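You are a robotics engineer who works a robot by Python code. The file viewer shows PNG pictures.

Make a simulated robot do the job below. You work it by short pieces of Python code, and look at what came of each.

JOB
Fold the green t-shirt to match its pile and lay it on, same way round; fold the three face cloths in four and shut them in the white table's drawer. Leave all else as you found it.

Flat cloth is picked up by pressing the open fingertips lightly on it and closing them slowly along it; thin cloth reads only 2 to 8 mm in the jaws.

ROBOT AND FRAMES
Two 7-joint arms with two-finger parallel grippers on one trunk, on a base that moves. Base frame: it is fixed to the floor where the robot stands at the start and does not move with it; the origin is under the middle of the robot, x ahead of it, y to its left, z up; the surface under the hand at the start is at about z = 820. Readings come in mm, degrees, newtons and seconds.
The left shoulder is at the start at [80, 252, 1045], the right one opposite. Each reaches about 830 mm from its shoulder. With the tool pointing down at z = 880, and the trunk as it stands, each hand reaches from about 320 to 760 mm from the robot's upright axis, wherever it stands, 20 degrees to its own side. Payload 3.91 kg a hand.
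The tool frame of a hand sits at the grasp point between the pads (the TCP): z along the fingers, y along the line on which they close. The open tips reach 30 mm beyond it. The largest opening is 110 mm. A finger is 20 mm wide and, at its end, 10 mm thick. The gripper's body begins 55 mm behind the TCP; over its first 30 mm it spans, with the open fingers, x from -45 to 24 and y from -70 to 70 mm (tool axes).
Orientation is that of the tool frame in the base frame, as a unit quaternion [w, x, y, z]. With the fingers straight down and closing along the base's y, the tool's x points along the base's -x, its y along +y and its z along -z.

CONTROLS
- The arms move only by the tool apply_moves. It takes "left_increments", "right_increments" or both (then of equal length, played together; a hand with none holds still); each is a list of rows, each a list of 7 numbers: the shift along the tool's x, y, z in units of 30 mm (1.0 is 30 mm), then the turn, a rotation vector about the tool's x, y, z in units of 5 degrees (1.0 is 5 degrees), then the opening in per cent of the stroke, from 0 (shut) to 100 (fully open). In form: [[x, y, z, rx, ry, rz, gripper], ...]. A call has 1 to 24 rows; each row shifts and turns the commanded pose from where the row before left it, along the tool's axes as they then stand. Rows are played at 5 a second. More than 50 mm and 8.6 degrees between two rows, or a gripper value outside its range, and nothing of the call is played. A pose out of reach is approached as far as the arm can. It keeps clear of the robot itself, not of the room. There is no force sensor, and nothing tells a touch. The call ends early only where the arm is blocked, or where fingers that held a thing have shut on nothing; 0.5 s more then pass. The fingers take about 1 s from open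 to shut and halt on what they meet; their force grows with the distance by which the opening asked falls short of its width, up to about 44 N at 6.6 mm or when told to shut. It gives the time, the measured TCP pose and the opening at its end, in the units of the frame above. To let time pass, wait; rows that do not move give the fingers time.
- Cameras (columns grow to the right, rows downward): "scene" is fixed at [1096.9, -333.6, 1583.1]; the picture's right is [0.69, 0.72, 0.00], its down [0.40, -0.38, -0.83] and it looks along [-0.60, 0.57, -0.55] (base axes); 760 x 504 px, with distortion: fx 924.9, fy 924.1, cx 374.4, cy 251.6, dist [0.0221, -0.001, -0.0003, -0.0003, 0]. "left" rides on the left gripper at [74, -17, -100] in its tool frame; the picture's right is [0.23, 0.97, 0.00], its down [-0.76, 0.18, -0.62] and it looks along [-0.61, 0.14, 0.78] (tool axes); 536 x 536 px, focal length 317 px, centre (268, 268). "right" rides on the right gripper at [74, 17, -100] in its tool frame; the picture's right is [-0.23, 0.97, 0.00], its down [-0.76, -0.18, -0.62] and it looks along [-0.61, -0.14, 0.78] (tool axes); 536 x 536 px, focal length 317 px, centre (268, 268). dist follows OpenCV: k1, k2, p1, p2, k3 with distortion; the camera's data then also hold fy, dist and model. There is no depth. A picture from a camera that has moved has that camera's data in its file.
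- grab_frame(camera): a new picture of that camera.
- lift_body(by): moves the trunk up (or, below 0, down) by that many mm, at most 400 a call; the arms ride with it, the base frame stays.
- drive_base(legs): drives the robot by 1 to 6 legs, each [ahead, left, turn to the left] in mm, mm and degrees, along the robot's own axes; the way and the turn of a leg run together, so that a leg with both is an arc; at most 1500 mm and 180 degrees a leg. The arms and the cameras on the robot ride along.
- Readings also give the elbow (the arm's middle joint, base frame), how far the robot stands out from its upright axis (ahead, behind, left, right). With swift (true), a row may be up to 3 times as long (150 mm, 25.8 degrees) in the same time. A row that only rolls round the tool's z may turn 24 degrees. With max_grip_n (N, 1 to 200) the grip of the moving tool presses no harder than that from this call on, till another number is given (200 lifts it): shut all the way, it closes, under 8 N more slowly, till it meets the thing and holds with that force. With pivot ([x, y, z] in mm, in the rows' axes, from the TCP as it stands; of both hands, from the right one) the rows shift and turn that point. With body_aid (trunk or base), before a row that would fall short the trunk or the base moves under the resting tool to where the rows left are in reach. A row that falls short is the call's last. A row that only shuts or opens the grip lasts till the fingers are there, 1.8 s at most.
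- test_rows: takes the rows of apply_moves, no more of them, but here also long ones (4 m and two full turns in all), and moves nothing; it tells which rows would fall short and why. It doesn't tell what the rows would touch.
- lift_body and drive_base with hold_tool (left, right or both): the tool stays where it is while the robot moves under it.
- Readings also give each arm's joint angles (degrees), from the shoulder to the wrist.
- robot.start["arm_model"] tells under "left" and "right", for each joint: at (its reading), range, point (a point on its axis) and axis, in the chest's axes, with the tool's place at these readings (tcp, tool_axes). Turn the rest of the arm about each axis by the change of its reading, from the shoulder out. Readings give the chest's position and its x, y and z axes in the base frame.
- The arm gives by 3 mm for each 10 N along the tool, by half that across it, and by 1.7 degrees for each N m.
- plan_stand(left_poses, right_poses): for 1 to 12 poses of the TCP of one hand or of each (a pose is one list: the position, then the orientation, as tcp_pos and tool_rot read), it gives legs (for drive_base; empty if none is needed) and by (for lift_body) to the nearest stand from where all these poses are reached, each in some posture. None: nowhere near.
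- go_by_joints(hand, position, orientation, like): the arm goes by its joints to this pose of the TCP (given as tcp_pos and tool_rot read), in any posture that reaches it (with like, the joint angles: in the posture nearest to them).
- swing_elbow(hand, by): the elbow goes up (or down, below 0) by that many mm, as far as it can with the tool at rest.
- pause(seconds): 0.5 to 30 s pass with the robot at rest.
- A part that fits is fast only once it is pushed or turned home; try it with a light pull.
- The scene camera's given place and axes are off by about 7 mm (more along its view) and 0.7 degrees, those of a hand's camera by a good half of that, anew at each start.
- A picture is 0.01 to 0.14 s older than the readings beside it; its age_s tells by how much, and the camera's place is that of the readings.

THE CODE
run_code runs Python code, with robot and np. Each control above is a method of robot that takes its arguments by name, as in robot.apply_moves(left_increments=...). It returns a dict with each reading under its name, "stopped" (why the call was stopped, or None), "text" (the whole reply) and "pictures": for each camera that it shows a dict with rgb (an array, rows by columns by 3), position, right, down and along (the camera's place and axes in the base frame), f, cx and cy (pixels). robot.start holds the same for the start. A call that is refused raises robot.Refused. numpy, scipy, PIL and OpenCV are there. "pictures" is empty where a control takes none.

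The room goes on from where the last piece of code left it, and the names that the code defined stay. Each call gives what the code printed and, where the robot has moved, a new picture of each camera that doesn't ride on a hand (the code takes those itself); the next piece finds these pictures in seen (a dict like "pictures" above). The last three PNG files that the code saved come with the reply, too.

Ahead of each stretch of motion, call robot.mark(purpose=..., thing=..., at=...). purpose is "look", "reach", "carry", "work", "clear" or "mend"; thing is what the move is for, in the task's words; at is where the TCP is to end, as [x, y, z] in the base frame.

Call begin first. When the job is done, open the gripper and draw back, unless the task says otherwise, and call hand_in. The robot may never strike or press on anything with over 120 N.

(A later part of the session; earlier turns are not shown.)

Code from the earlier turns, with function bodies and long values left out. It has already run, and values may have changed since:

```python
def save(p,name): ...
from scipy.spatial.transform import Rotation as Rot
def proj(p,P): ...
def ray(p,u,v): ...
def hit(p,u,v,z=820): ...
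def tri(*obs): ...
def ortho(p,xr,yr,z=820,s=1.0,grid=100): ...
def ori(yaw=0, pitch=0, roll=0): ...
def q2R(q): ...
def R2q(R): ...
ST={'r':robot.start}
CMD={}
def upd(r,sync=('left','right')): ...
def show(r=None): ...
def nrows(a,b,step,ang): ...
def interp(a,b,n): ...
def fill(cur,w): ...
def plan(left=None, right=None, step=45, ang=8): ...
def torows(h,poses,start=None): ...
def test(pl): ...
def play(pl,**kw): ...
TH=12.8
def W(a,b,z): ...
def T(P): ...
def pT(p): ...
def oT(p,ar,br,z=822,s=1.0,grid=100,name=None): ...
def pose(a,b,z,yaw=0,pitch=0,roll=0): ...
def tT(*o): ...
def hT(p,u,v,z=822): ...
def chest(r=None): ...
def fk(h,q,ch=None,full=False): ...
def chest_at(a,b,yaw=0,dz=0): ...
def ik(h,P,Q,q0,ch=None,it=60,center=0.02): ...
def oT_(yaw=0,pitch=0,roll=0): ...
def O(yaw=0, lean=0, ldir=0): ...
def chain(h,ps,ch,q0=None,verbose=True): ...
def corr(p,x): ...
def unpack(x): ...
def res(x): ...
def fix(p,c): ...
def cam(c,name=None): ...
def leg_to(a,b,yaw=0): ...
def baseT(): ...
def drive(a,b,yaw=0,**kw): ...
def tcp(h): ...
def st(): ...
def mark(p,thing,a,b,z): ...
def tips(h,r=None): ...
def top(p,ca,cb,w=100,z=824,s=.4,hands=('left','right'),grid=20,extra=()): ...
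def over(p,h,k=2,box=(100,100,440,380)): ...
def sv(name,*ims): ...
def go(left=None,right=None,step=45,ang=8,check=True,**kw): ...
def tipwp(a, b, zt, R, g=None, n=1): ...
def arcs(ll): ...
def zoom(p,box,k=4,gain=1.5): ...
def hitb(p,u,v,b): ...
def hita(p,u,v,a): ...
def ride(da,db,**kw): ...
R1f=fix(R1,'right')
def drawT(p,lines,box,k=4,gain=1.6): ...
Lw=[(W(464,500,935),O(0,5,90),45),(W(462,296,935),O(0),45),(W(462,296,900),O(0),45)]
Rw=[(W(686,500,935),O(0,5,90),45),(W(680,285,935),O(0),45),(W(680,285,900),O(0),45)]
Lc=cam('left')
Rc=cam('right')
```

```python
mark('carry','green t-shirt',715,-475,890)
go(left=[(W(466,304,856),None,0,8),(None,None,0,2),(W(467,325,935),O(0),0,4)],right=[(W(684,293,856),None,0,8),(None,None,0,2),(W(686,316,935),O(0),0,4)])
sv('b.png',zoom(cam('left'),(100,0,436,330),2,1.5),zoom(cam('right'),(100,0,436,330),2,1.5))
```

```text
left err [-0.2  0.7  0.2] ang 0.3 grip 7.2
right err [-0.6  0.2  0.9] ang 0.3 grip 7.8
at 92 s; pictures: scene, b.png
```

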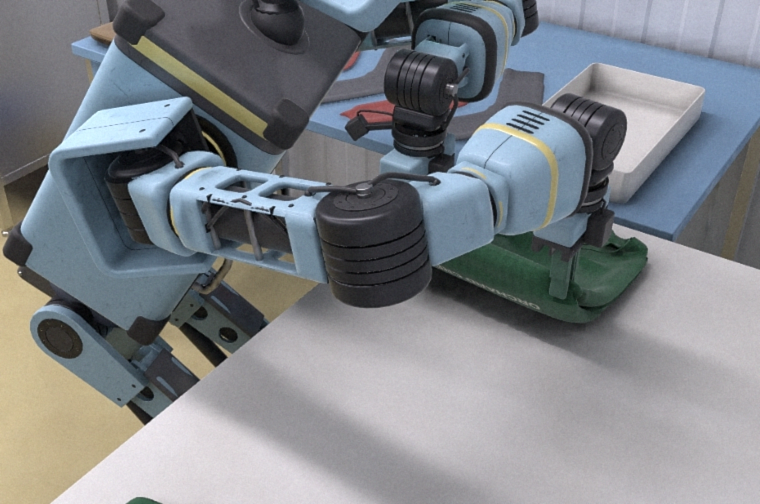

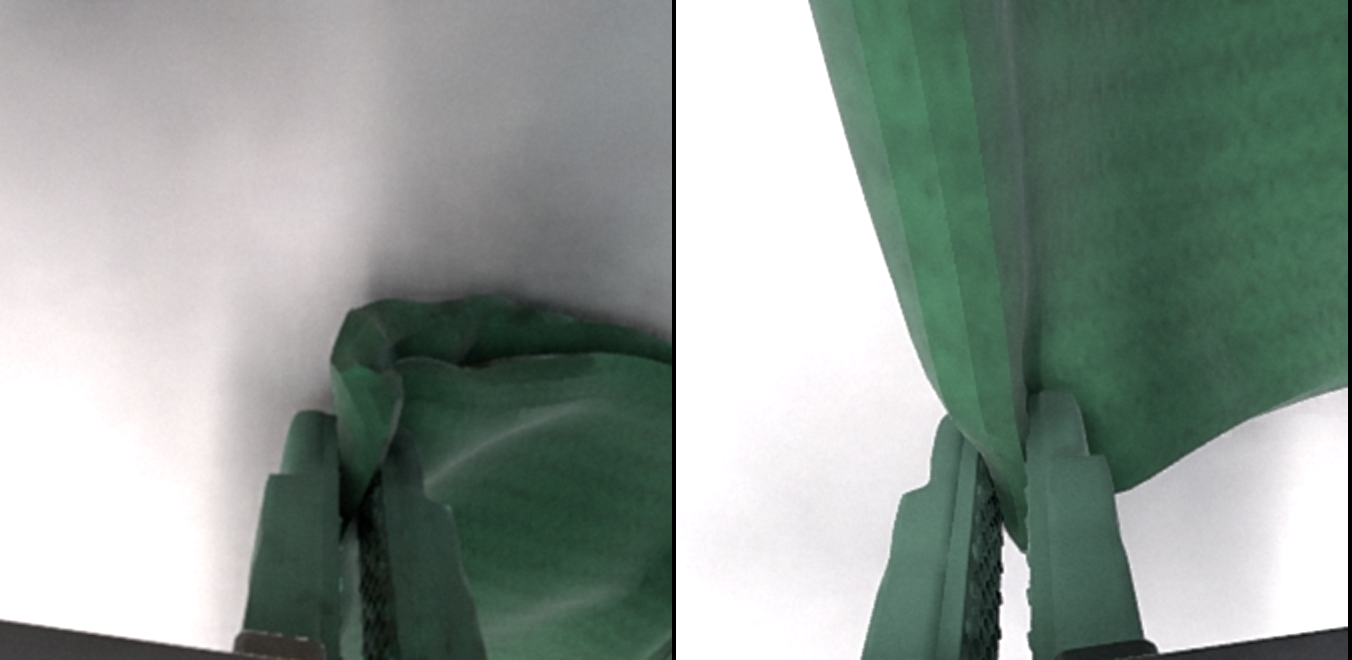

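```python
go(left=[tipwp(475,345,1020,O(0,8,180),0)],right=[tipwp(694,338,1020,O(0,0),0)],step=30)
r=robot.lift_body(by=200); upd(r); print(r['stopped'],r['chest position'],r['chest axes']); st()
```

```text
left err [-0.4  1.1  0.2] ang 0.3 grip 7.5
right err [-0.8  0.3  0.6] ang 0.3 grip 7.8
None [54.9, 280.9, 1256.9] [[0.8273, 0.5396, -0.156], [-0.5463, 0.8376, 0.0002], [0.1308, 0.085, 0.9878]]
left [ 481.  347. 1248.] grip 7.5 J [108.0, 0.0, -69.0, 83.0, 105.0, -115.0, 69.0] elb [ 361.  593. 1319.]
right [ 695.6  338.8 1247.7] grip 7.8 J [114.0, 15.0, -83.0, 56.0, -84.0, 107.0, -116.0] elb [ 536.   90. 1344.]
base (array([122.4, 262.9]), 20.3) t 99.9 trunk [-506.0, 8.0]
at 100 s; pictures: scene
```

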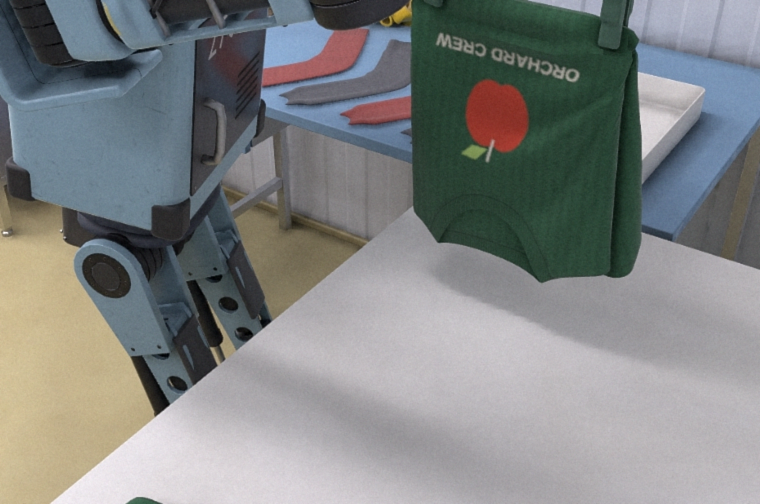

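```python
Sc=cam('scene')
print('tips',hitb(Sc,439,242,330),hitb(Sc,542,282,330),'shoulders',hitb(Sc,414,207,332),hitb(Sc,608,275,328),'text',hitb(Sc,437,38,332),hitb(Sc,580,77,328),'top',hitb(Sc,560,12,335))
print('pelvis front',hitb(Sc,187,235,200),hitb(Sc,187,235,160))
sv('a.png',zoom(Sc,(390,0,680,300),3,1.5))
sv('b.png',zoom(cam('left'),(0,0,536,380),1,1.5),zoom(cam('right'),(0,0,536,380),1,1.5))
def chest_like(a,b,yaw=0,r=None):
    r=r or ST['r']; x,y,hd=r['robot x, y, heading']; cp,cR=chest(r)
    Rz=Rot.from_euler('z',TH+yaw-hd,degrees=True).as_matrix()
    return W(a,b,0)+Rz@(cp-[x,y,0]),Rz@cR
def pair(ca,cb,zt,ang,half=109.5,lean=0,ll=0):
    # ang: heading of the line from the right to the left hand; lean: fingers lean toward the hem half's... side +90 of (ang-180)
    d=np.array([np.cos(np.radians(ang)),np.sin(np.radians(ang))])*half
    R=O(ang-180,lean,ang+90)
    return tipwp(ca+d[0],cb+d[1],zt,R,0),tipwp(ca-d[0],cb-d[1],zt,R,0)
ch=chest()
(a0,b0),hd=baseT()
def rel(x,y): return a0+x*np.cos(np.radians(hd))-y*np.sin(np.radians(hd)), b0+x*np.sin(np.radians(hd))+y*np.cos(np.radians(hd))
ps=[pair(*rel(x,y),1218,hd+an) for x,y,an in[(470,-60,130),(470,0,90),(460,60,50),(450,110,20)]]
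ql=chain('left',[p[0][:2] for p in ps],ch); qr=chain('right',[p[1][:2] for p in ps],ch)
```

```text
tips [505. 330. 905.] [654. 330. 900.] shoulders [464. 332. 944.] [735. 328. 944.] text [ 488.  332. 1182.] [ 667.  328. 1178.] top [ 633.  335. 1241.]
pelvis front [172. 200. 866.] [215. 160. 903.]
left [ 489.  424. 1248.] [ 119.   16.  -83.   93.  110. -101.   30.] 0.0 0.0 elb [ 315.  669. 1368.]
left [ 525.  529. 1248.] [ 120.   24.  -89.   85.  108. -101.  -27.] 0.0 0.0 elb [ 285.  710. 1368.]
left [ 570.  582. 1248.] [ 120.   22.  -92.   70.  106. -102.  -81.] 0.0 0.0 elb [ 294.  700. 1367.]
left [ 590.  593. 1248.] [ 119.   19.  -93.   62.  106. -102. -116.] 0.0 0.0 elb [ 304.  686. 1366.]
right [ 679.  315. 1248.] [121.  21. -94.  66. -73. 101. -84.] 0.0 0.0 elb [ 535.   51. 1370.]
right [ 601.  323. 1248.] [127.  24. -99.  85. -65.  95. -30.] 0.0 0.0 elb [ 523.   27. 1399.]
right [ 496.  376. 1248.] [133.  16. -99.  95. -58.  88.  26.] 0.0 0.0 elb [ 502.   67. 1432.]
right [ 423.  451. 1248.] [134.   2. -97.  89. -54.  86.  63.] 0.0 0.0 elb [ 472.  147. 1444.]
at 101 s; pictures: a.png, b.png
```

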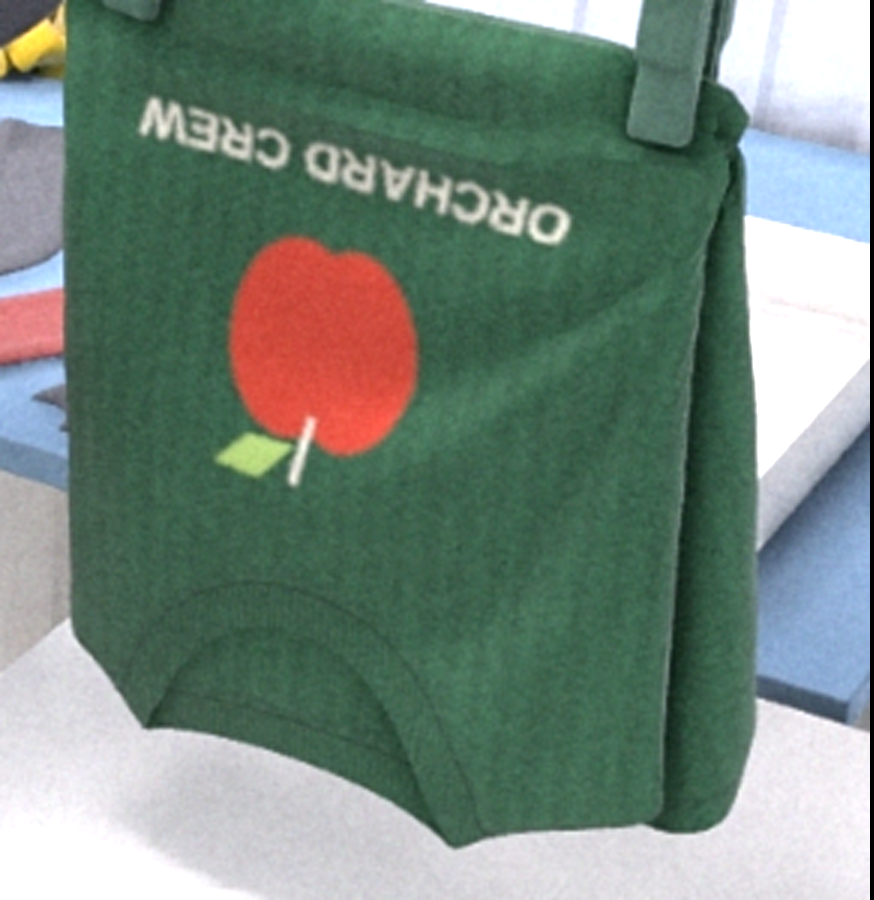

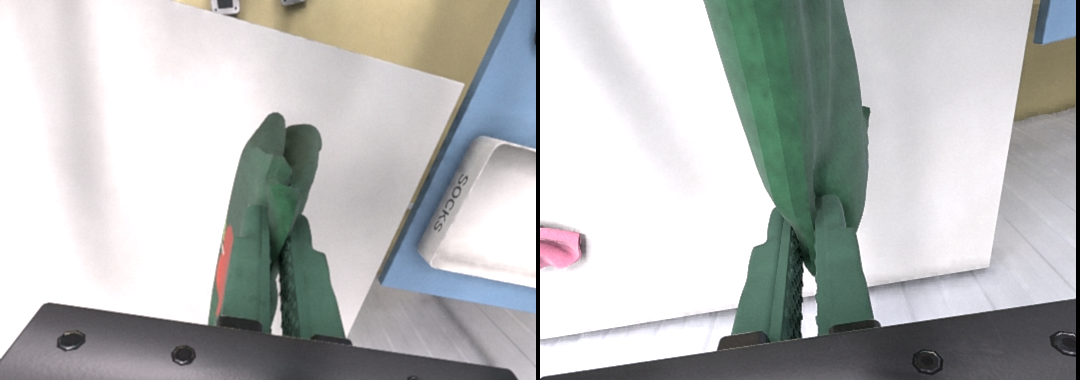

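```python
def chest_m(a,b,yaw,dz):
    f=dz/200; pit=33.3+(9-33.3)*f; x=65.8-72*f
    Rz=Rot.from_euler('z',TH+yaw,degrees=True).as_matrix()
    return W(a,b,0)+Rz@np.array([x,0,1055.6+dz]),Rz@Rot.from_euler('y',pit,degrees=True).as_matrix()
for A0,B0,HD in[(150,-175,-10),(160,-150,-18)]:
    print('--',A0,B0,HD)
    for (a,b,hd_,dz),pts in[((A0,B0,HD,200),[(594,-80,1165,2),(598,-235,1045,2)]),((A0,B0-120,HD,90),[(598,-355,935,2),(604,-460,868,2),(604,-490,868,2)])]:
        c=chest_m(a,b,hd_,dz); ps=[pair(*p) for p in pts]
        chain('left',[p[0][:2] for p in ps],c,ql); chain('right',[p[1][:2] for p in ps],c,qr)
```

```text
-- 150 -175 -10
left [ 703.  -76. 1195.] [ 116.   31.  -95.   78.  104.  -97. -120.] 0.0 0.0 elb [ 516.  165. 1339.]
left [ 707. -231. 1075.] [ 103.    8.  -95.   60.   96.  -88. -116.] 0.0 0.0 elb [ 538.   27. 1273.]
right [ 485.  -84. 1195.] [129. -11. -96.  84. -59.  82.  79.] 0.0 0.0 elb [ 410. -382. 1412.]
right [ 489. -239. 1075.] [ 116.   14. -105.  111.  -78.   74.   81.] 0.0 0.0 elb [ 424. -530. 1343.]
left [ 707. -351.  965.] [ 117.   13.  -94.   73.   95.  -88. -107.] 0.0 0.0 elb [ 578.  -71. 1162.]
left [ 713. -456.  898.] [ 108.  -10.  -93.   43.   89.  -85. -115.] 0.0 0.0 elb [ 546. -198. 1114.]
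left [ 713. -486.  898.] [ 107.  -21.  -91.   25.   87.  -86. -123.] 0.0 0.0 elb [ 515. -251. 1111.]
right [ 489. -359.  965.] [ 131.   14. -104.  117.  -78.   74.   88.] 0.0 0.0 elb [ 460. -656. 1234.]
right [ 495. -464.  898.] [ 120.   32. -107.  124.  -93.   75.   80.] 0.0 0.0 elb [ 423. -753. 1167.]
right [ 495. -494.  898.] [ 118.   38. -106.  126.  -94.   78.   76.] 0.0 0.0 elb [ 401. -780. 1156.]
-- 160 -150 -18
left [ 703.  -76. 1195.] [ 118.   41.  -96.   89.  105.  -97. -111.] 0.0 0.0 elb [ 556.  191. 1339.]
left [ 707. -231. 1075.] [ 104.   17.  -97.   71.   96.  -87. -106.] 0.0 0.0 elb [ 582.   51. 1279.]
right [ 485.  -84. 1195.] [130. -14. -95.  84. -59.  82.  74.] 0.0 0.0 elb [ 388. -376. 1412.]
right [ 489. -239. 1075.] [ 116.   10. -105.  108.  -77.   74.   74.] 0.0 0.0 elb [ 391. -521. 1342.]
left [ 707. -351.  965.] [118.  22. -95.  83.  95. -88. -99.] 0.0 0.0 elb [ 620.  -55. 1165.]
left [ 713. -456.  898.] [ 109.    1.  -94.   56.   90.  -84. -105.] 0.0 0.0 elb [ 596. -172. 1117.]
left [ 713. -486.  898.] [ 108.   -6.  -93.   45.   89.  -86. -109.] 0.0 0.0 elb [ 577. -210. 1113.]
right [ 489. -359.  965.] [ 130.   10. -103.  115.  -78.   74.   82.] 0.0 0.0 elb [ 427. -651. 1232.]
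right [ 495. -464.  898.] [ 119.   27. -107.  120.  -91.   75.   72.] 0.0 0.0 elb [ 385. -741. 1168.]
right [ 495. -494.  898.] [ 118.   33. -105.  121.  -93.   77.   68.] 0.0 0.0 elb [ 364. -765. 1157.]
at 101 s; pictures: none, as the robot has not moved
```

```python
pl_,pr_=T(CMD['left'][0]+CMD['left'][1][:,2]*30),T(CMD['right'][0]+CMD['right'][1][:,2]*30)
c0=(pl_+pr_)/2; an0=np.degrees(np.arctan2(*(pl_-pr_)[[1,0]]))%360; HALF=np.linalg.norm(pl_-pr_)/2; print(c0,an0,HALF)
ws=[]
for f in np.linspace(0,1,21)[1:]:
    x=465+ (415-465)*f**2; y=-87+(185+87)*f**1.3
    ws.append(pair(*rel(x,y),1218,an0+(hd+16-an0)*f,HALF))
go([w[0] for w in ws],[w[1] for w in ws],ang=8.4); st()
```

```text
[ 586.24761202  342.80922598 1217.99187396] 177.90339243360506 109.41426342974555
left err [-1.9 -2.   2.3] ang 0.3 grip 7.2
right err [-1.7 -1.9  1.7] ang 0.4 grip 7.5
left [ 533.3  643.6 1250.3] grip 7.2 J [120.0, 32.0, -90.0, 76.0, 104.0, -104.0, -118.0] elb [ 254.  744. 1357.]
right [ 357.2  514.1 1249.7] grip 7.5 J [131.0, -12.0, -89.0, 78.0, -58.0, 91.0, 74.0] elb [ 440.  219. 1422.]
base (array([122.2, 262.9]), 20.3) t 106.1 trunk [-506.0, 8.0]
at 106 s; pictures: scene
```

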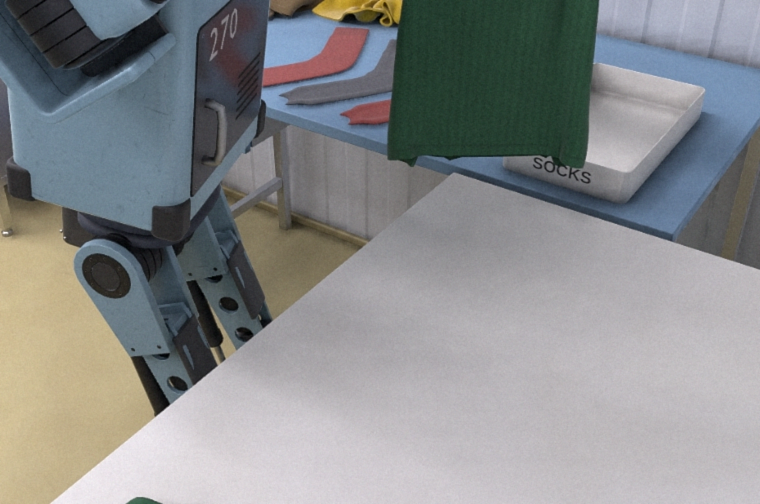

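```python
Sc=cam('scene'); sv('c.png',zoom(Sc,(370,60,610,190),4,1.7))
drive(145,-165,-14); st()
Lc=cam('left');Rc=cam('right')
sv('b.png',zoom(Lc,(0,0,536,380),1,1.2),zoom(Rc,(0,0,536,380),1,1.2))
sv('a.png',top(Lc,600,-280,w=270,s=.8,z=843,grid=50,hands=()),top(Rc,600,-280,w=270,s=.8,z=843,grid=50,hands=()))
```

```text
drive stopped None base (array([ 145.3, -160.3]), -13.9)
left [ 699.2  -77.1 1250.2] grip 7.2 J [120.0, 32.0, -90.0, 76.0, 104.0, -105.0, -118.0] elb [ 525.  162. 1357.]
right [ 480.2  -85.2 1249.8] grip 7.5 J [131.0, -12.0, -89.0, 78.0, -58.0, 91.0, 74.0] elb [ 382. -377. 1422.]
base (array([ 145.3, -160.3]), -13.9) t 113.5 trunk [-506.0, 8.0]
at 115 s; pictures: scene, c.png, b.png, a.png
```

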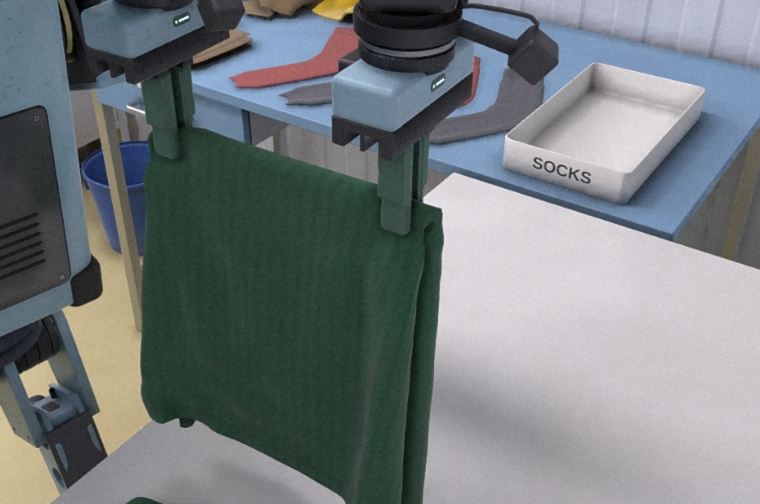

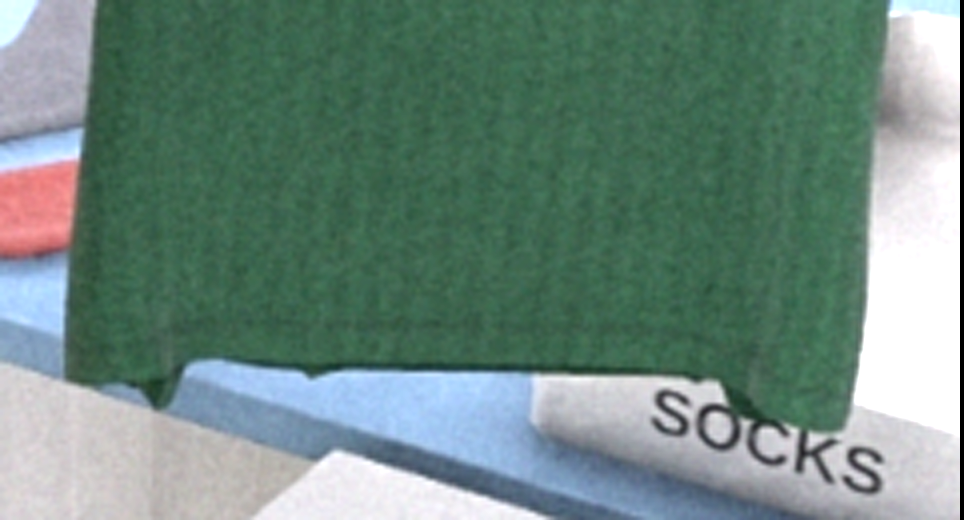

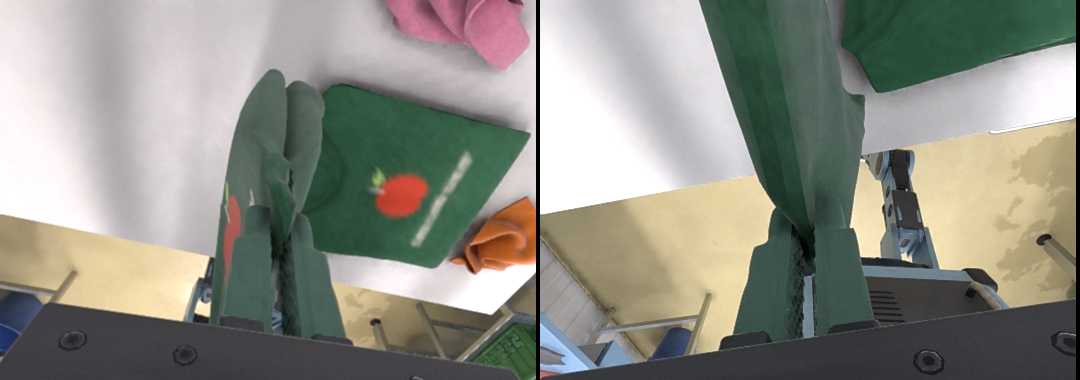

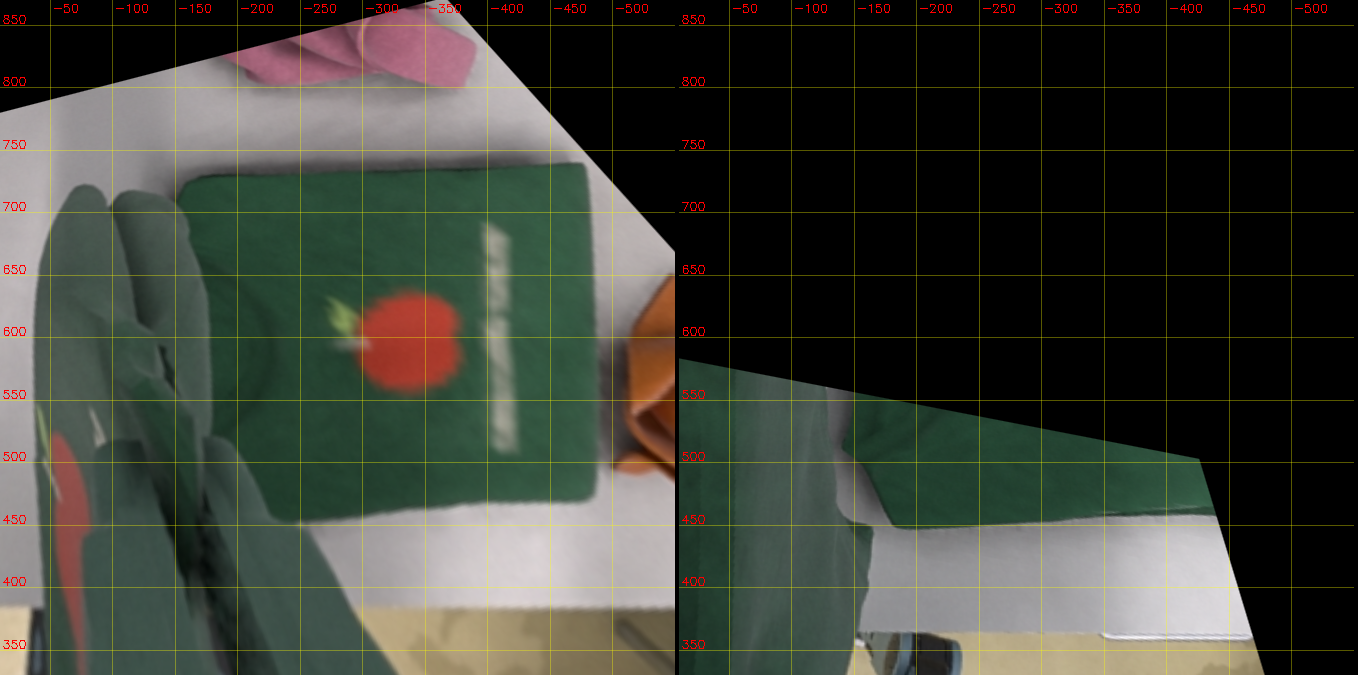

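```python
ws=[pair(590,-88,1165,2.3,HALF),pair(591,-105,1142,2.3,HALF),pair(592,-135,1118,2.3,HALF),pair(596,-240,1045,2.3,HALF)]
go([w[0] for w in ws],[w[1] for w in ws],step=28); st()
Lc=cam('left');Rc=cam('right')
sv('b.png',zoom(Lc,(0,0,536,380),1,1.2),zoom(Rc,(0,0,536,380),1,1.2))
```

```text
left err [ 0.  -0.2  0.5] ang 0.2 grip 7.2
right err [ 0.1 -0.1  0.5] ang 0.1 grip 7.5
left [ 705.3 -235.8 1075.5] grip 7.2 J [103.0, 10.0, -96.0, 61.0, 96.0, -88.0, -113.0] elb [ 547.   28. 1274.]
right [ 486.7 -244.5 1075.5] grip 7.5 J [118.0, 13.0, -107.0, 108.0, -76.0, 73.0, 75.0] elb [ 392. -527. 1348.]
base (array([ 145.3, -160.5]), -13.9) t 118.5 trunk [-506.0, 8.0]
at 119 s; pictures: scene, b.png
```

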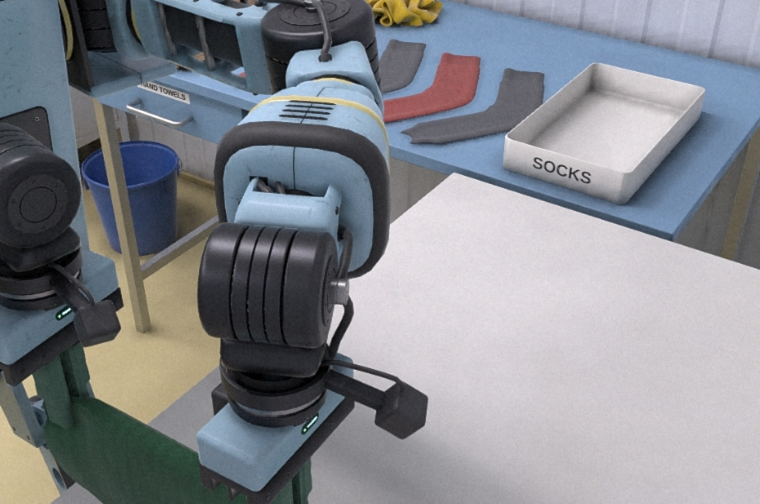

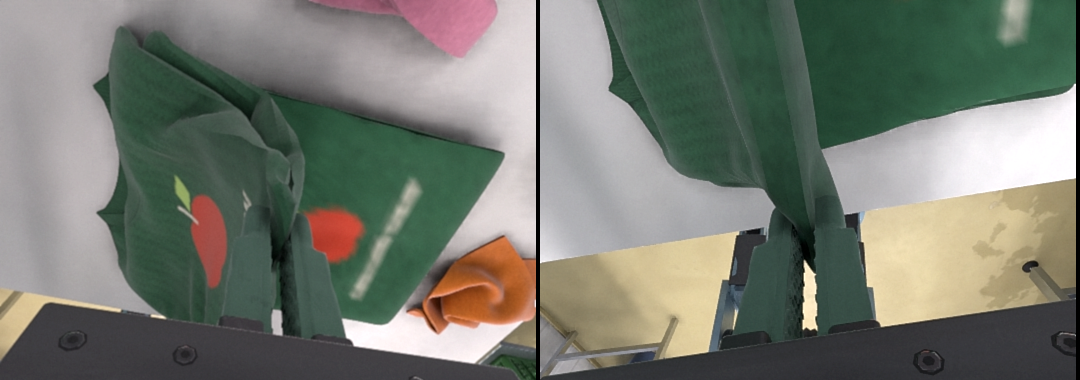

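```python
ride(4,-118)
r=robot.lift_body(by=-105); upd(r); print(r['stopped'],r['chest position'],r['chest axes']); st()
ws=[pair(602,-420,910,2.3,HALF,4),pair(603,-455,880,2.3,HALF,8)]
go([w[0] for w in ws],[w[1] for w in ws],step=25); st()
Lc=cam('left');Rc=cam('right')
sv('b.png',zoom(Lc,(0,0,536,380),1,1.2),zoom(Rc,(0,0,536,380),1,1.2))
sv('a.png',top(Lc,600,-330,w=250,s=.8,z=850,grid=50),top(Rc,600,-330,w=250,s=.8,z=850,grid=50))
```

```text
drive stopped None base (array([ 150.4, -279.3]), -13.8)
None [253.2, -238.5, 1145.8] [[0.8927, -0.0176, -0.4503], [0.0197, 0.9998, 0.0], [0.4503, -0.0089, 0.8929]]
left [ 708.6 -353.2  972. ] grip 7.2 J [103.0, 13.0, -64.0, 79.0, 71.0, -109.0, -104.0] elb [ 598.  -80. 1071.]
right [ 490.6 -362.2  972.2] grip 7.5 J [119.0, 14.0, -87.0, 118.0, -87.0, 92.0, 87.0] elb [ 458. -669. 1150.]
base (array([ 150.3, -279.4]), -13.8) t 123.2 trunk [-401.0, 114.0]
left err [-1.1  0.  -0.3] ang 0.3 grip 7.2
right err [-0.9  0.1 -0.7] ang 0.5 grip 7.5
left [ 711.4 -454.5  909.4] grip 7.2 J [108.0, -11.0, -78.0, 43.0, 71.0, -100.0, -112.0] elb [ 560. -212. 1092.]
right [ 493.  -463.2  909. ] grip 7.5 J [109.0, 37.0, -90.0, 125.0, -94.0, 82.0, 72.0] elb [ 380. -778. 1100.]
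base (array([ 150.3, -279.4]), -13.8) t 125.4 trunk [-401.0, 114.0]
at 126 s; pictures: scene, b.png, a.png
```

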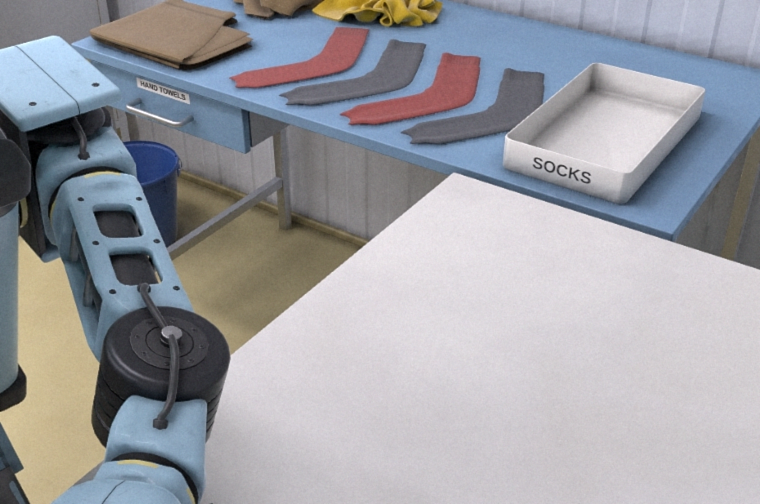

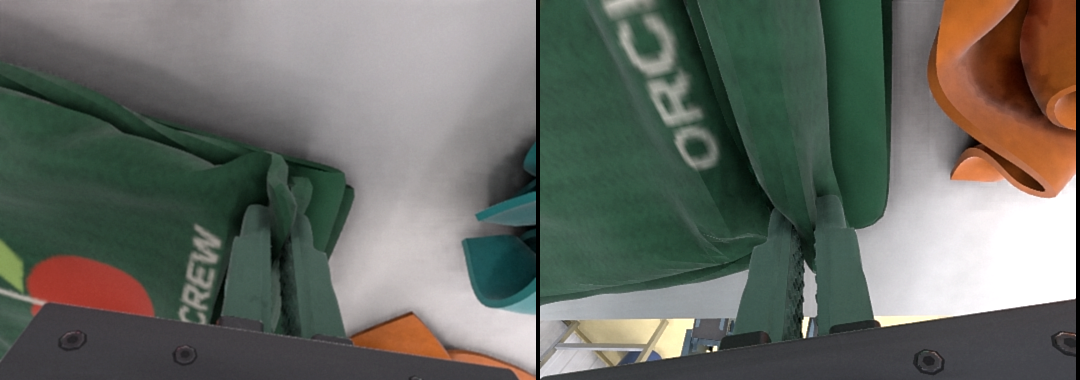

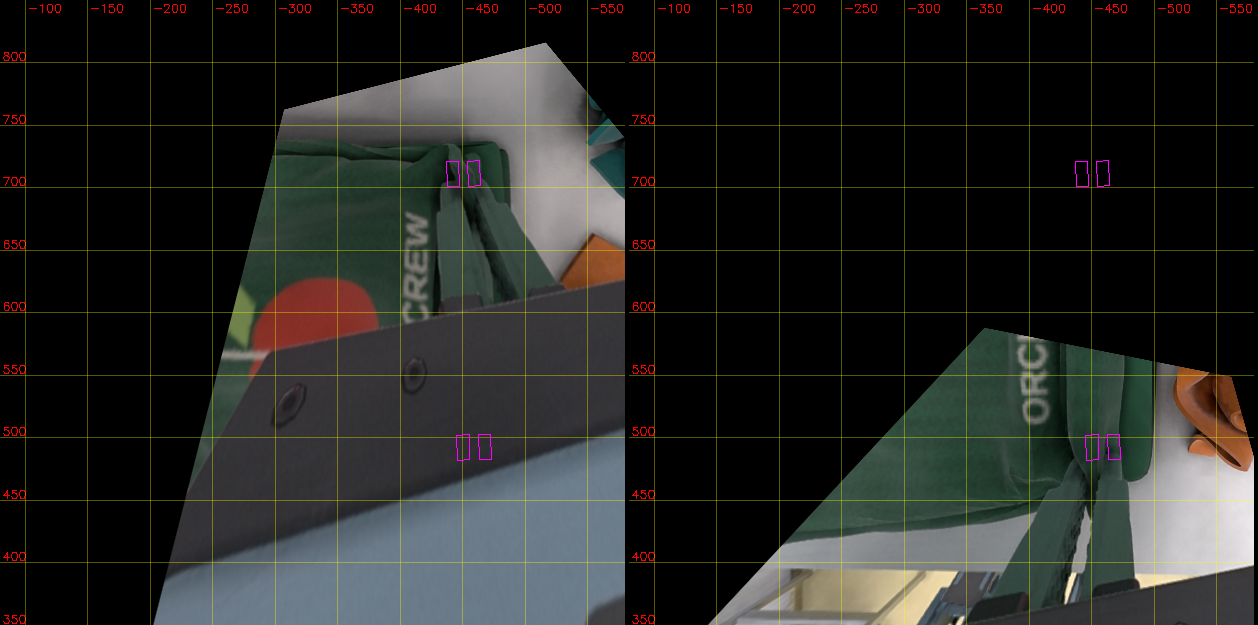

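```python
def two(ws,gs,ns=None):
    ns=ns or [1]*len(ws)
    return [(w[0][0],w[0][1],g,n) for w,g,n in zip(ws,gs,ns)],[(w[1][0],w[1][1],g,n) for w,g,n in zip(ws,gs,ns)]
mark('clear','green t-shirt',712,-490,960)
ws=[pair(603,-456,870,2.3,HALF,13),pair(603,-459,874,2.3,HALF,11),pair(604,-485,884,2.3,HALF,2),pair(604,-480,950,2.3,HALF,0)]
Lw,Rw=two(ws,[0,28,28,40],[2,4,3,2])
go(Lw,Rw); st()
Lc=cam('left');Rc=cam('right')
sv('b.png',zoom(Lc,(0,0,536,380),1,1.2),zoom(Rc,(0,0,536,380),1,1.2))
sv('a.png',top(Lc,600,-330,w=250,s=.8,z=855,grid=50,hands=()),top(Rc,600,-330,w=250,s=.8,z=855,grid=50,hands=()))
```

```text
left err [-0.5  0.3 -1.4] ang 0.3 grip 43.8
right err [-0.6 -0.2 -1.8] ang 0.6 grip 43.8
left [ 712.9 -475.3  978.6] grip 43.8 J [112.0, -10.0, -71.0, 45.0, 73.0, -100.0, -111.0] elb [ 565. -207. 1122.]
right [ 494.  -484.5  978.2] grip 43.8 J [119.0, 36.0, -86.0, 125.0, -86.0, 93.0, 73.0] elb [ 388. -773. 1150.]
base (array([ 150.3, -279.4]), -13.8) t 128.9 trunk [-401.0, 114.0]
at 129 s; pictures: scene, b.png, a.png
```

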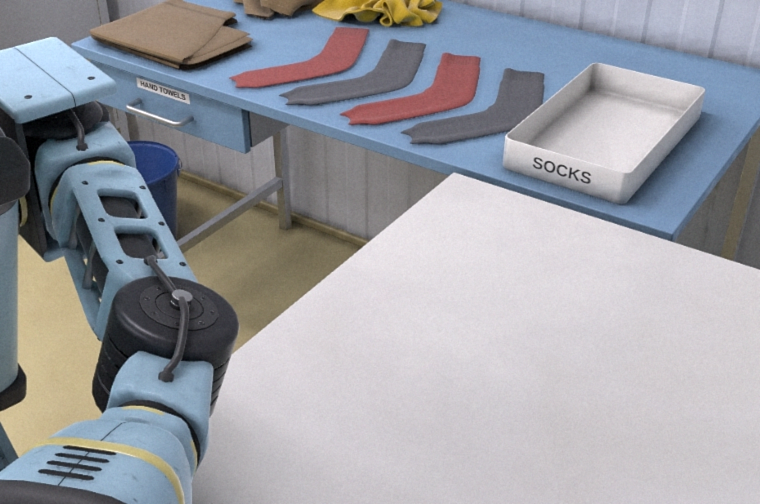

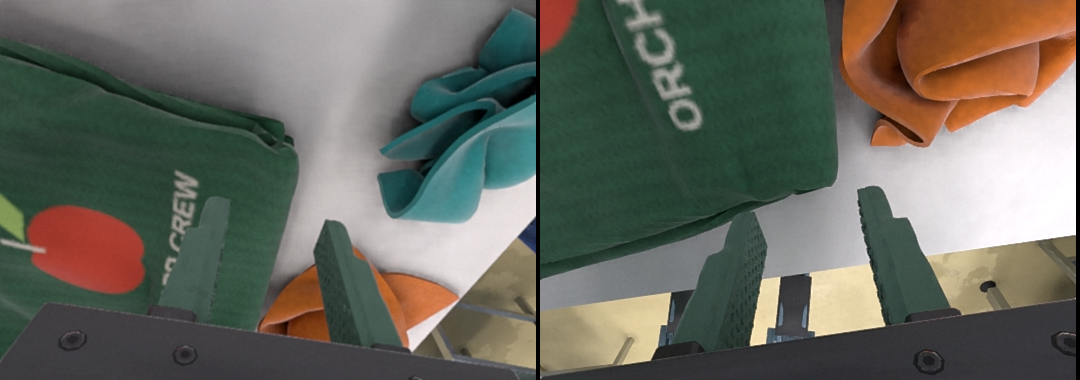

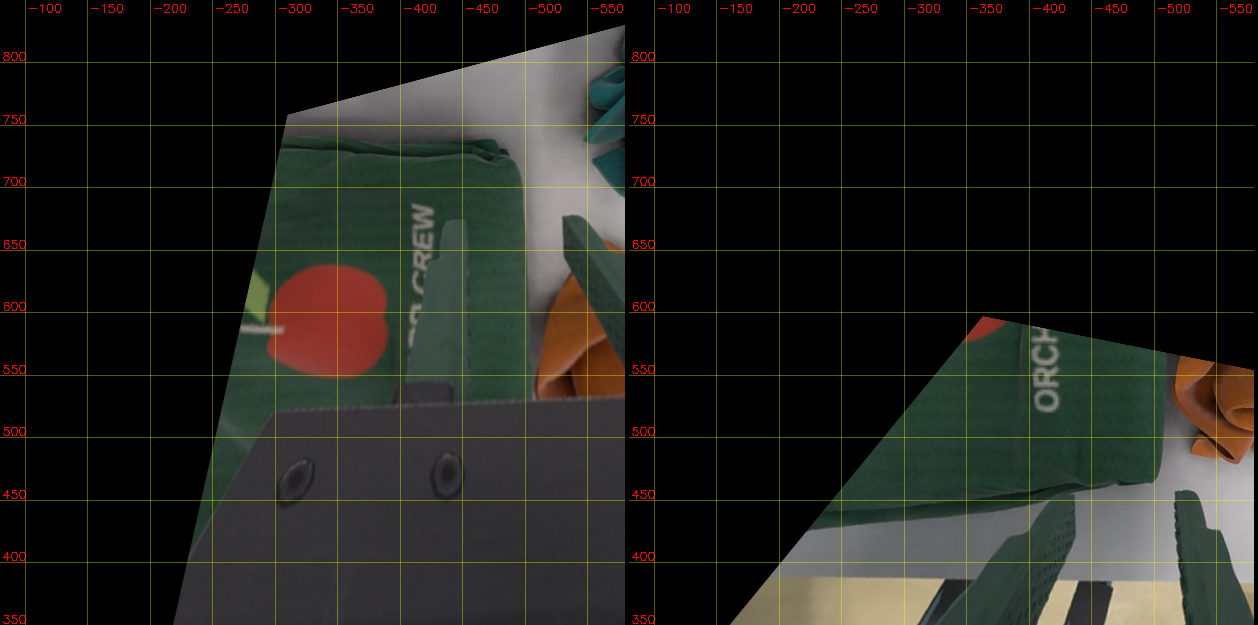

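```python
L5,R5=Lc,Rc
sv('a.png',zoom(L5,(340,0,536,260),4,1.3),zoom(L5,(240,220,480,360),3,1.3))
sv('b.png',zoom(R5,(280,0,536,180),4,1.3))
sv('c.png',zoom(R1f,(40,70,220,300),5,1.2))
```

```text
at 129 s; pictures: a.png, b.png, c.png
```

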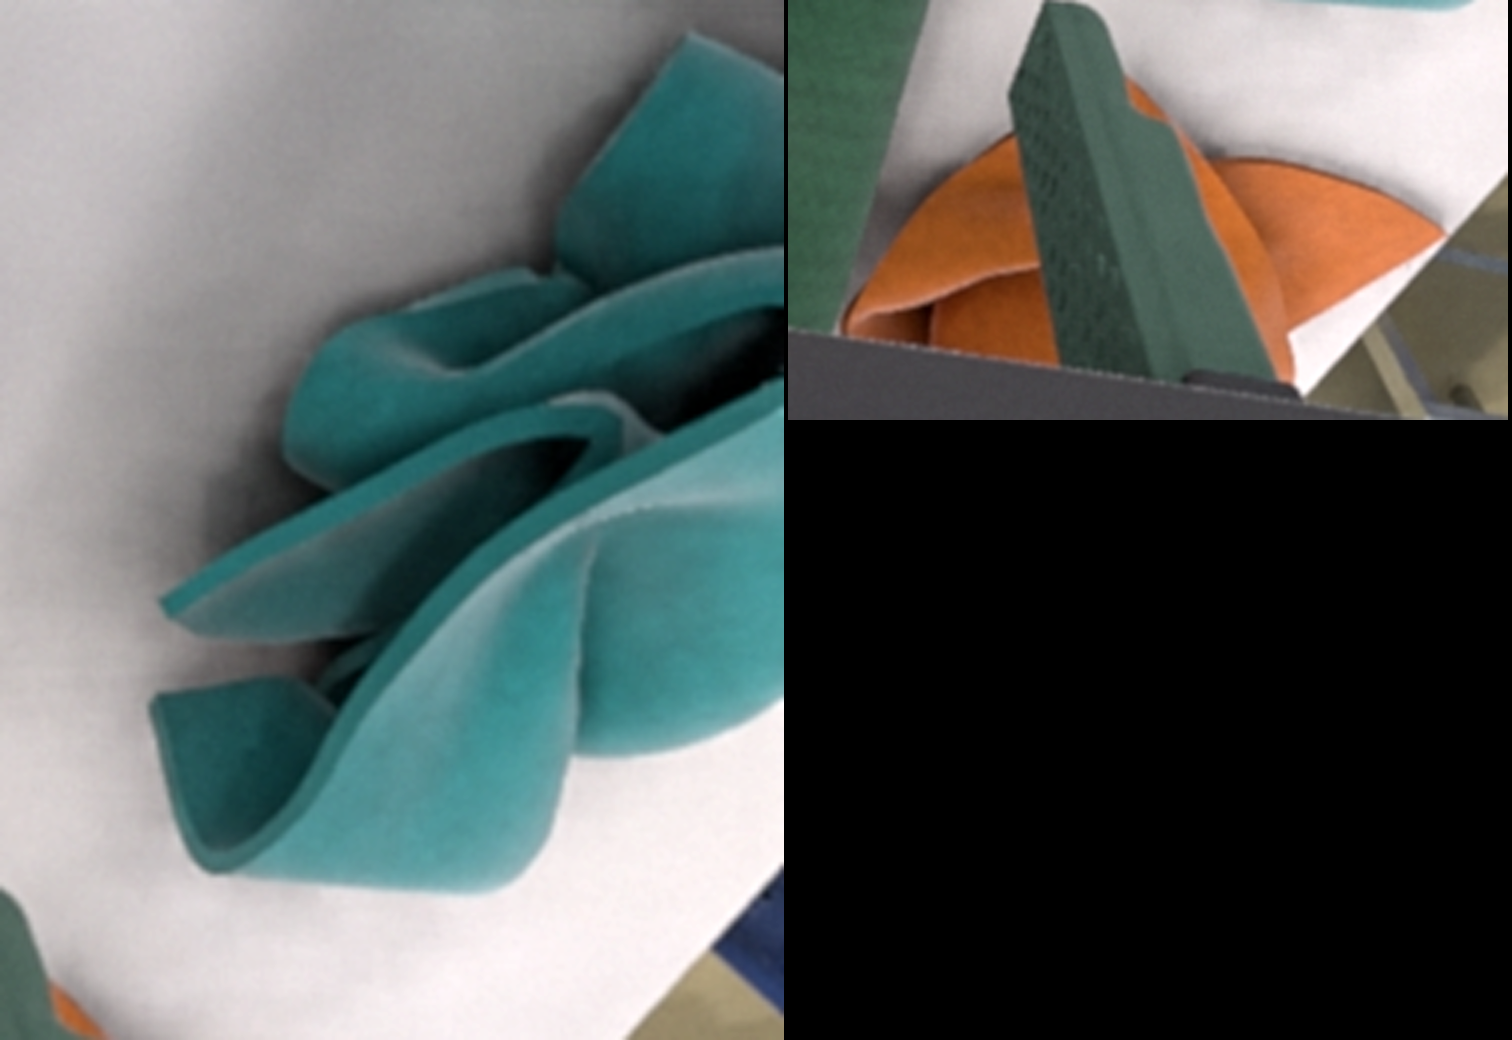

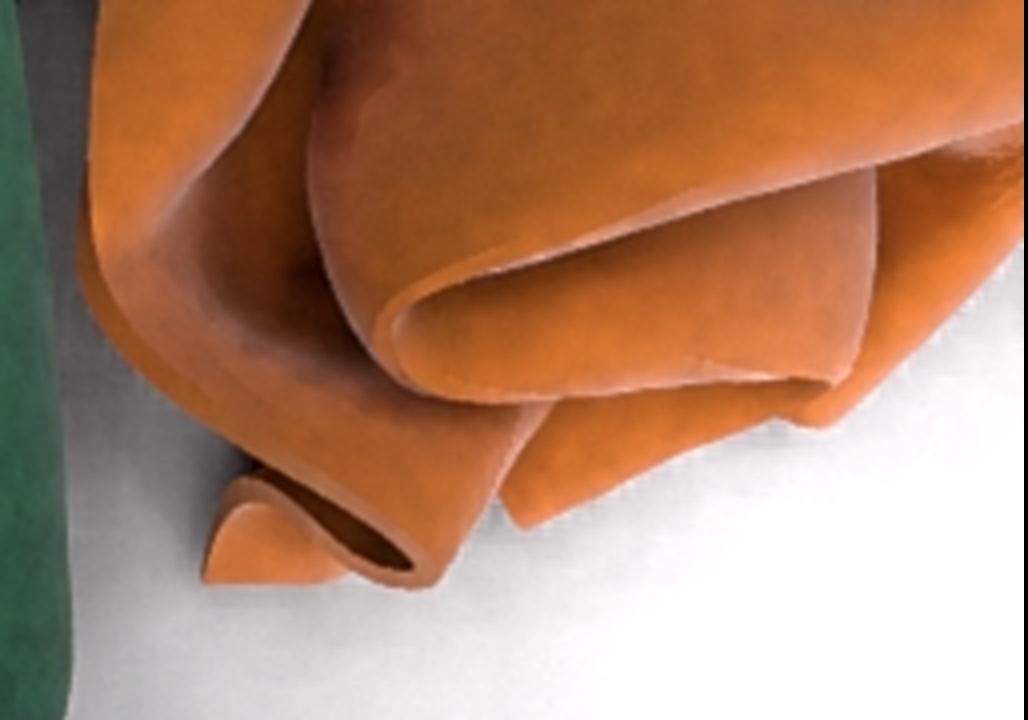

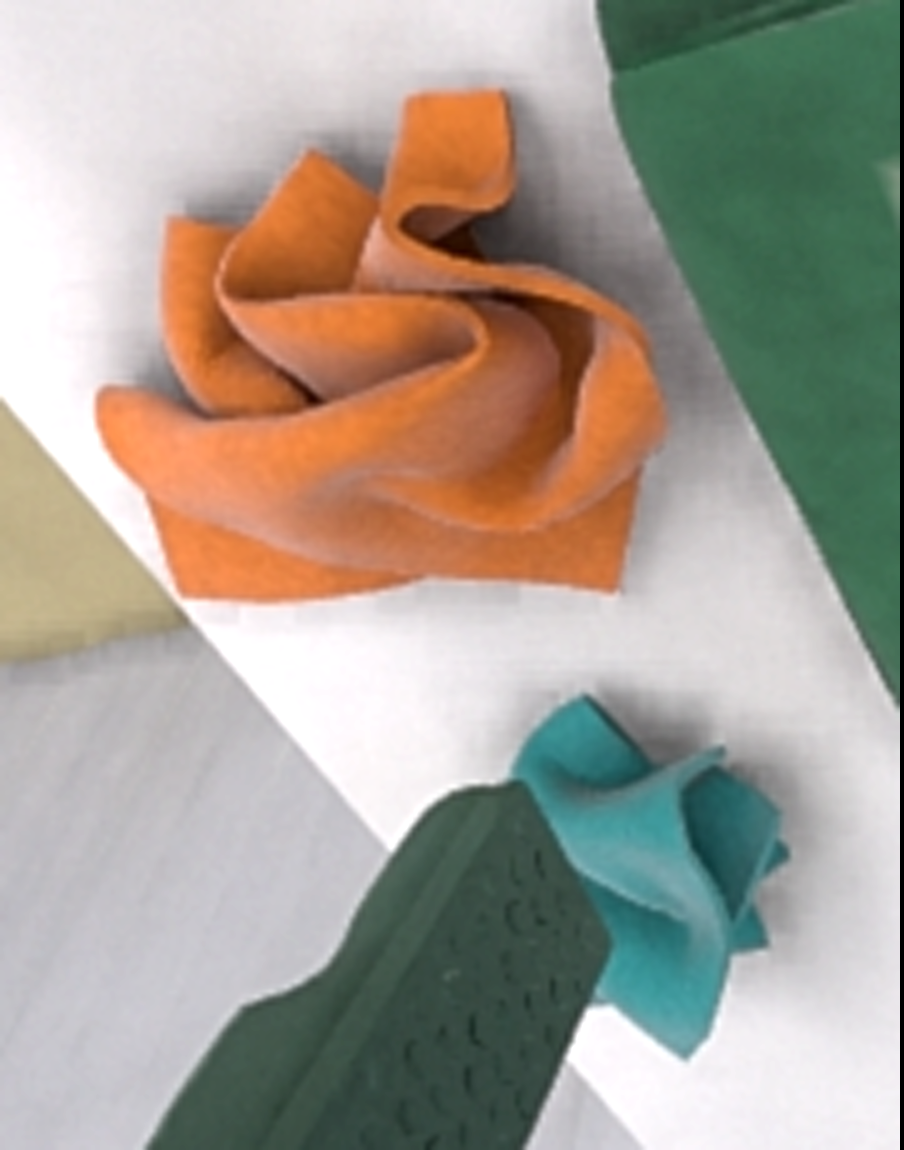

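```python
Ls={'T1':(378.4,175.4),'T2':(380.8,150.8),'T3':(512.2,8.3),'bend':(393,216),'t5':(412,112)}
Rs={'a':(184,219.2),'b':(195.6,232),'c':(197.4,240),'d':(192.8,258.6),'e':(177.2,281),'f':(157,209)}
for n,l in Ls.items():
    for m,r_ in Rs.items():
        X,e=tT((L5,*l),(R1f,*r_))
        if e[0]<5: print(n,m,X,e)
print('orange',tT((L5,459,298),(R1f,76,189.4)),tT((R5,331,145.3),(R1f,141,88)),tT((R5,411,132),(R1f,102,100)),tT((R5,486,106),(R1f,74,113)))
sv('a.png',top(L5,760,-600,w=150,s=.4,z=850,grid=50,hands=()))
```

```text
T1 a [ 714.1 -565.9  830.2] [0.4 0.4]
T1 b [ 724.5 -546.3  863.8] [3.5 3.5]
T1 c [ 729.3 -540.9  880.9] [1.3 1.3]
T2 a [ 728.  -570.4  812.1] [4.3 4.3]
T2 b [ 736.8 -549.7  849. ] [0.3 0.3]
T2 c [ 740.7 -543.8  867.8] [1.7 1.7]
T3 d [ 831.5 -596.3  830.3] [0.9 0.9]
T3 f [ 879.1 -756.1  556.9] [3.3 3.3]
bend d [ 724.6 -540.4  929.6] [1.9 1.9]
bend f [ 679.8 -603.9  823.6] [4.1 4.1]
t5 a [ 758.4 -592.1  776.5] [0.4 0.4]
t5 b [ 763.  -566.5  821.6] [3.9 3.9]
t5 c [ 765.  -559.   843.6] [1.5 1.5]
orange (array([ 603.7, -726.3,  820.4]), array([1.2, 1.2])) (array([ 475.3, -530.8,  816.8]), array([3.5, 3.5])) (array([ 475.5, -589.8,  823.9]), array([3.1, 3.1])) (array([ 483. , -641. ,  823.4]), array([3.3, 3.3]))
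at 129 s; pictures: a.png
```

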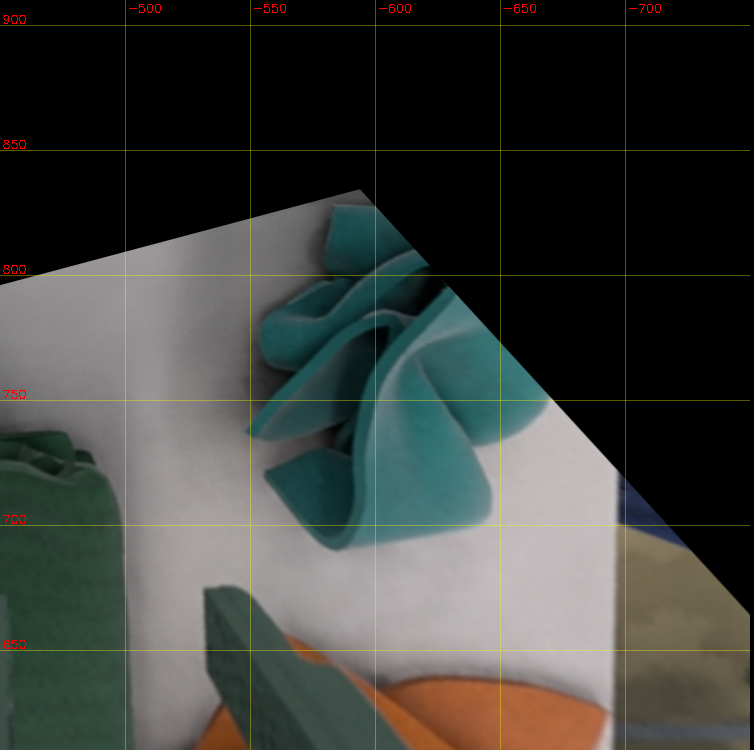

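```python
mark('reach','teal face cloth',737,-560,870)
go(left=[(W(690,-350,1060),O(-150),60),(W(600,-90,1140),O(-90),60)],right=[(W(530,-510,1050),O(-140),50),(W(690,-600,1120),O(-30),50)])
r=robot.lift_body(by=-95); upd(r); st()
Lc=cam('left');Rc=cam('right'); L6,R6=Lc,Rc
sv('b.png',zoom(Lc,(0,0,536,380),1,1.2),zoom(Rc,(0,0,536,380),1,1.2))
sv('a.png',top(Lc,600,-300,w=250,s=.8,z=858,grid=50,hands=()),top(Rc,780,-600,w=150,s=.5,z=850,grid=50,hands=()))
```

```text
left err [-0.7  1.5 -3.4] ang 0.5 grip 65.7
right err [ 0.1 -1.3 -2.9] ang 0.8 grip 54.9
left [ 599.8  -88.6 1042.6] grip 65.7 J [133.0, 61.0, -65.0, 121.0, 114.0, -115.0, -10.0] elb [ 528.  175. 1089.]
right [ 689.4 -601.9 1023.5] grip 54.9 J [131.0, 26.0, -72.0, 72.0, -89.0, 112.0, -116.0] elb [ 436. -733. 1097.]
base (array([ 150.3, -279.4]), -13.8) t 134.8 trunk [-306.0, 209.0]
at 135 s; pictures: scene, b.png, a.png
```

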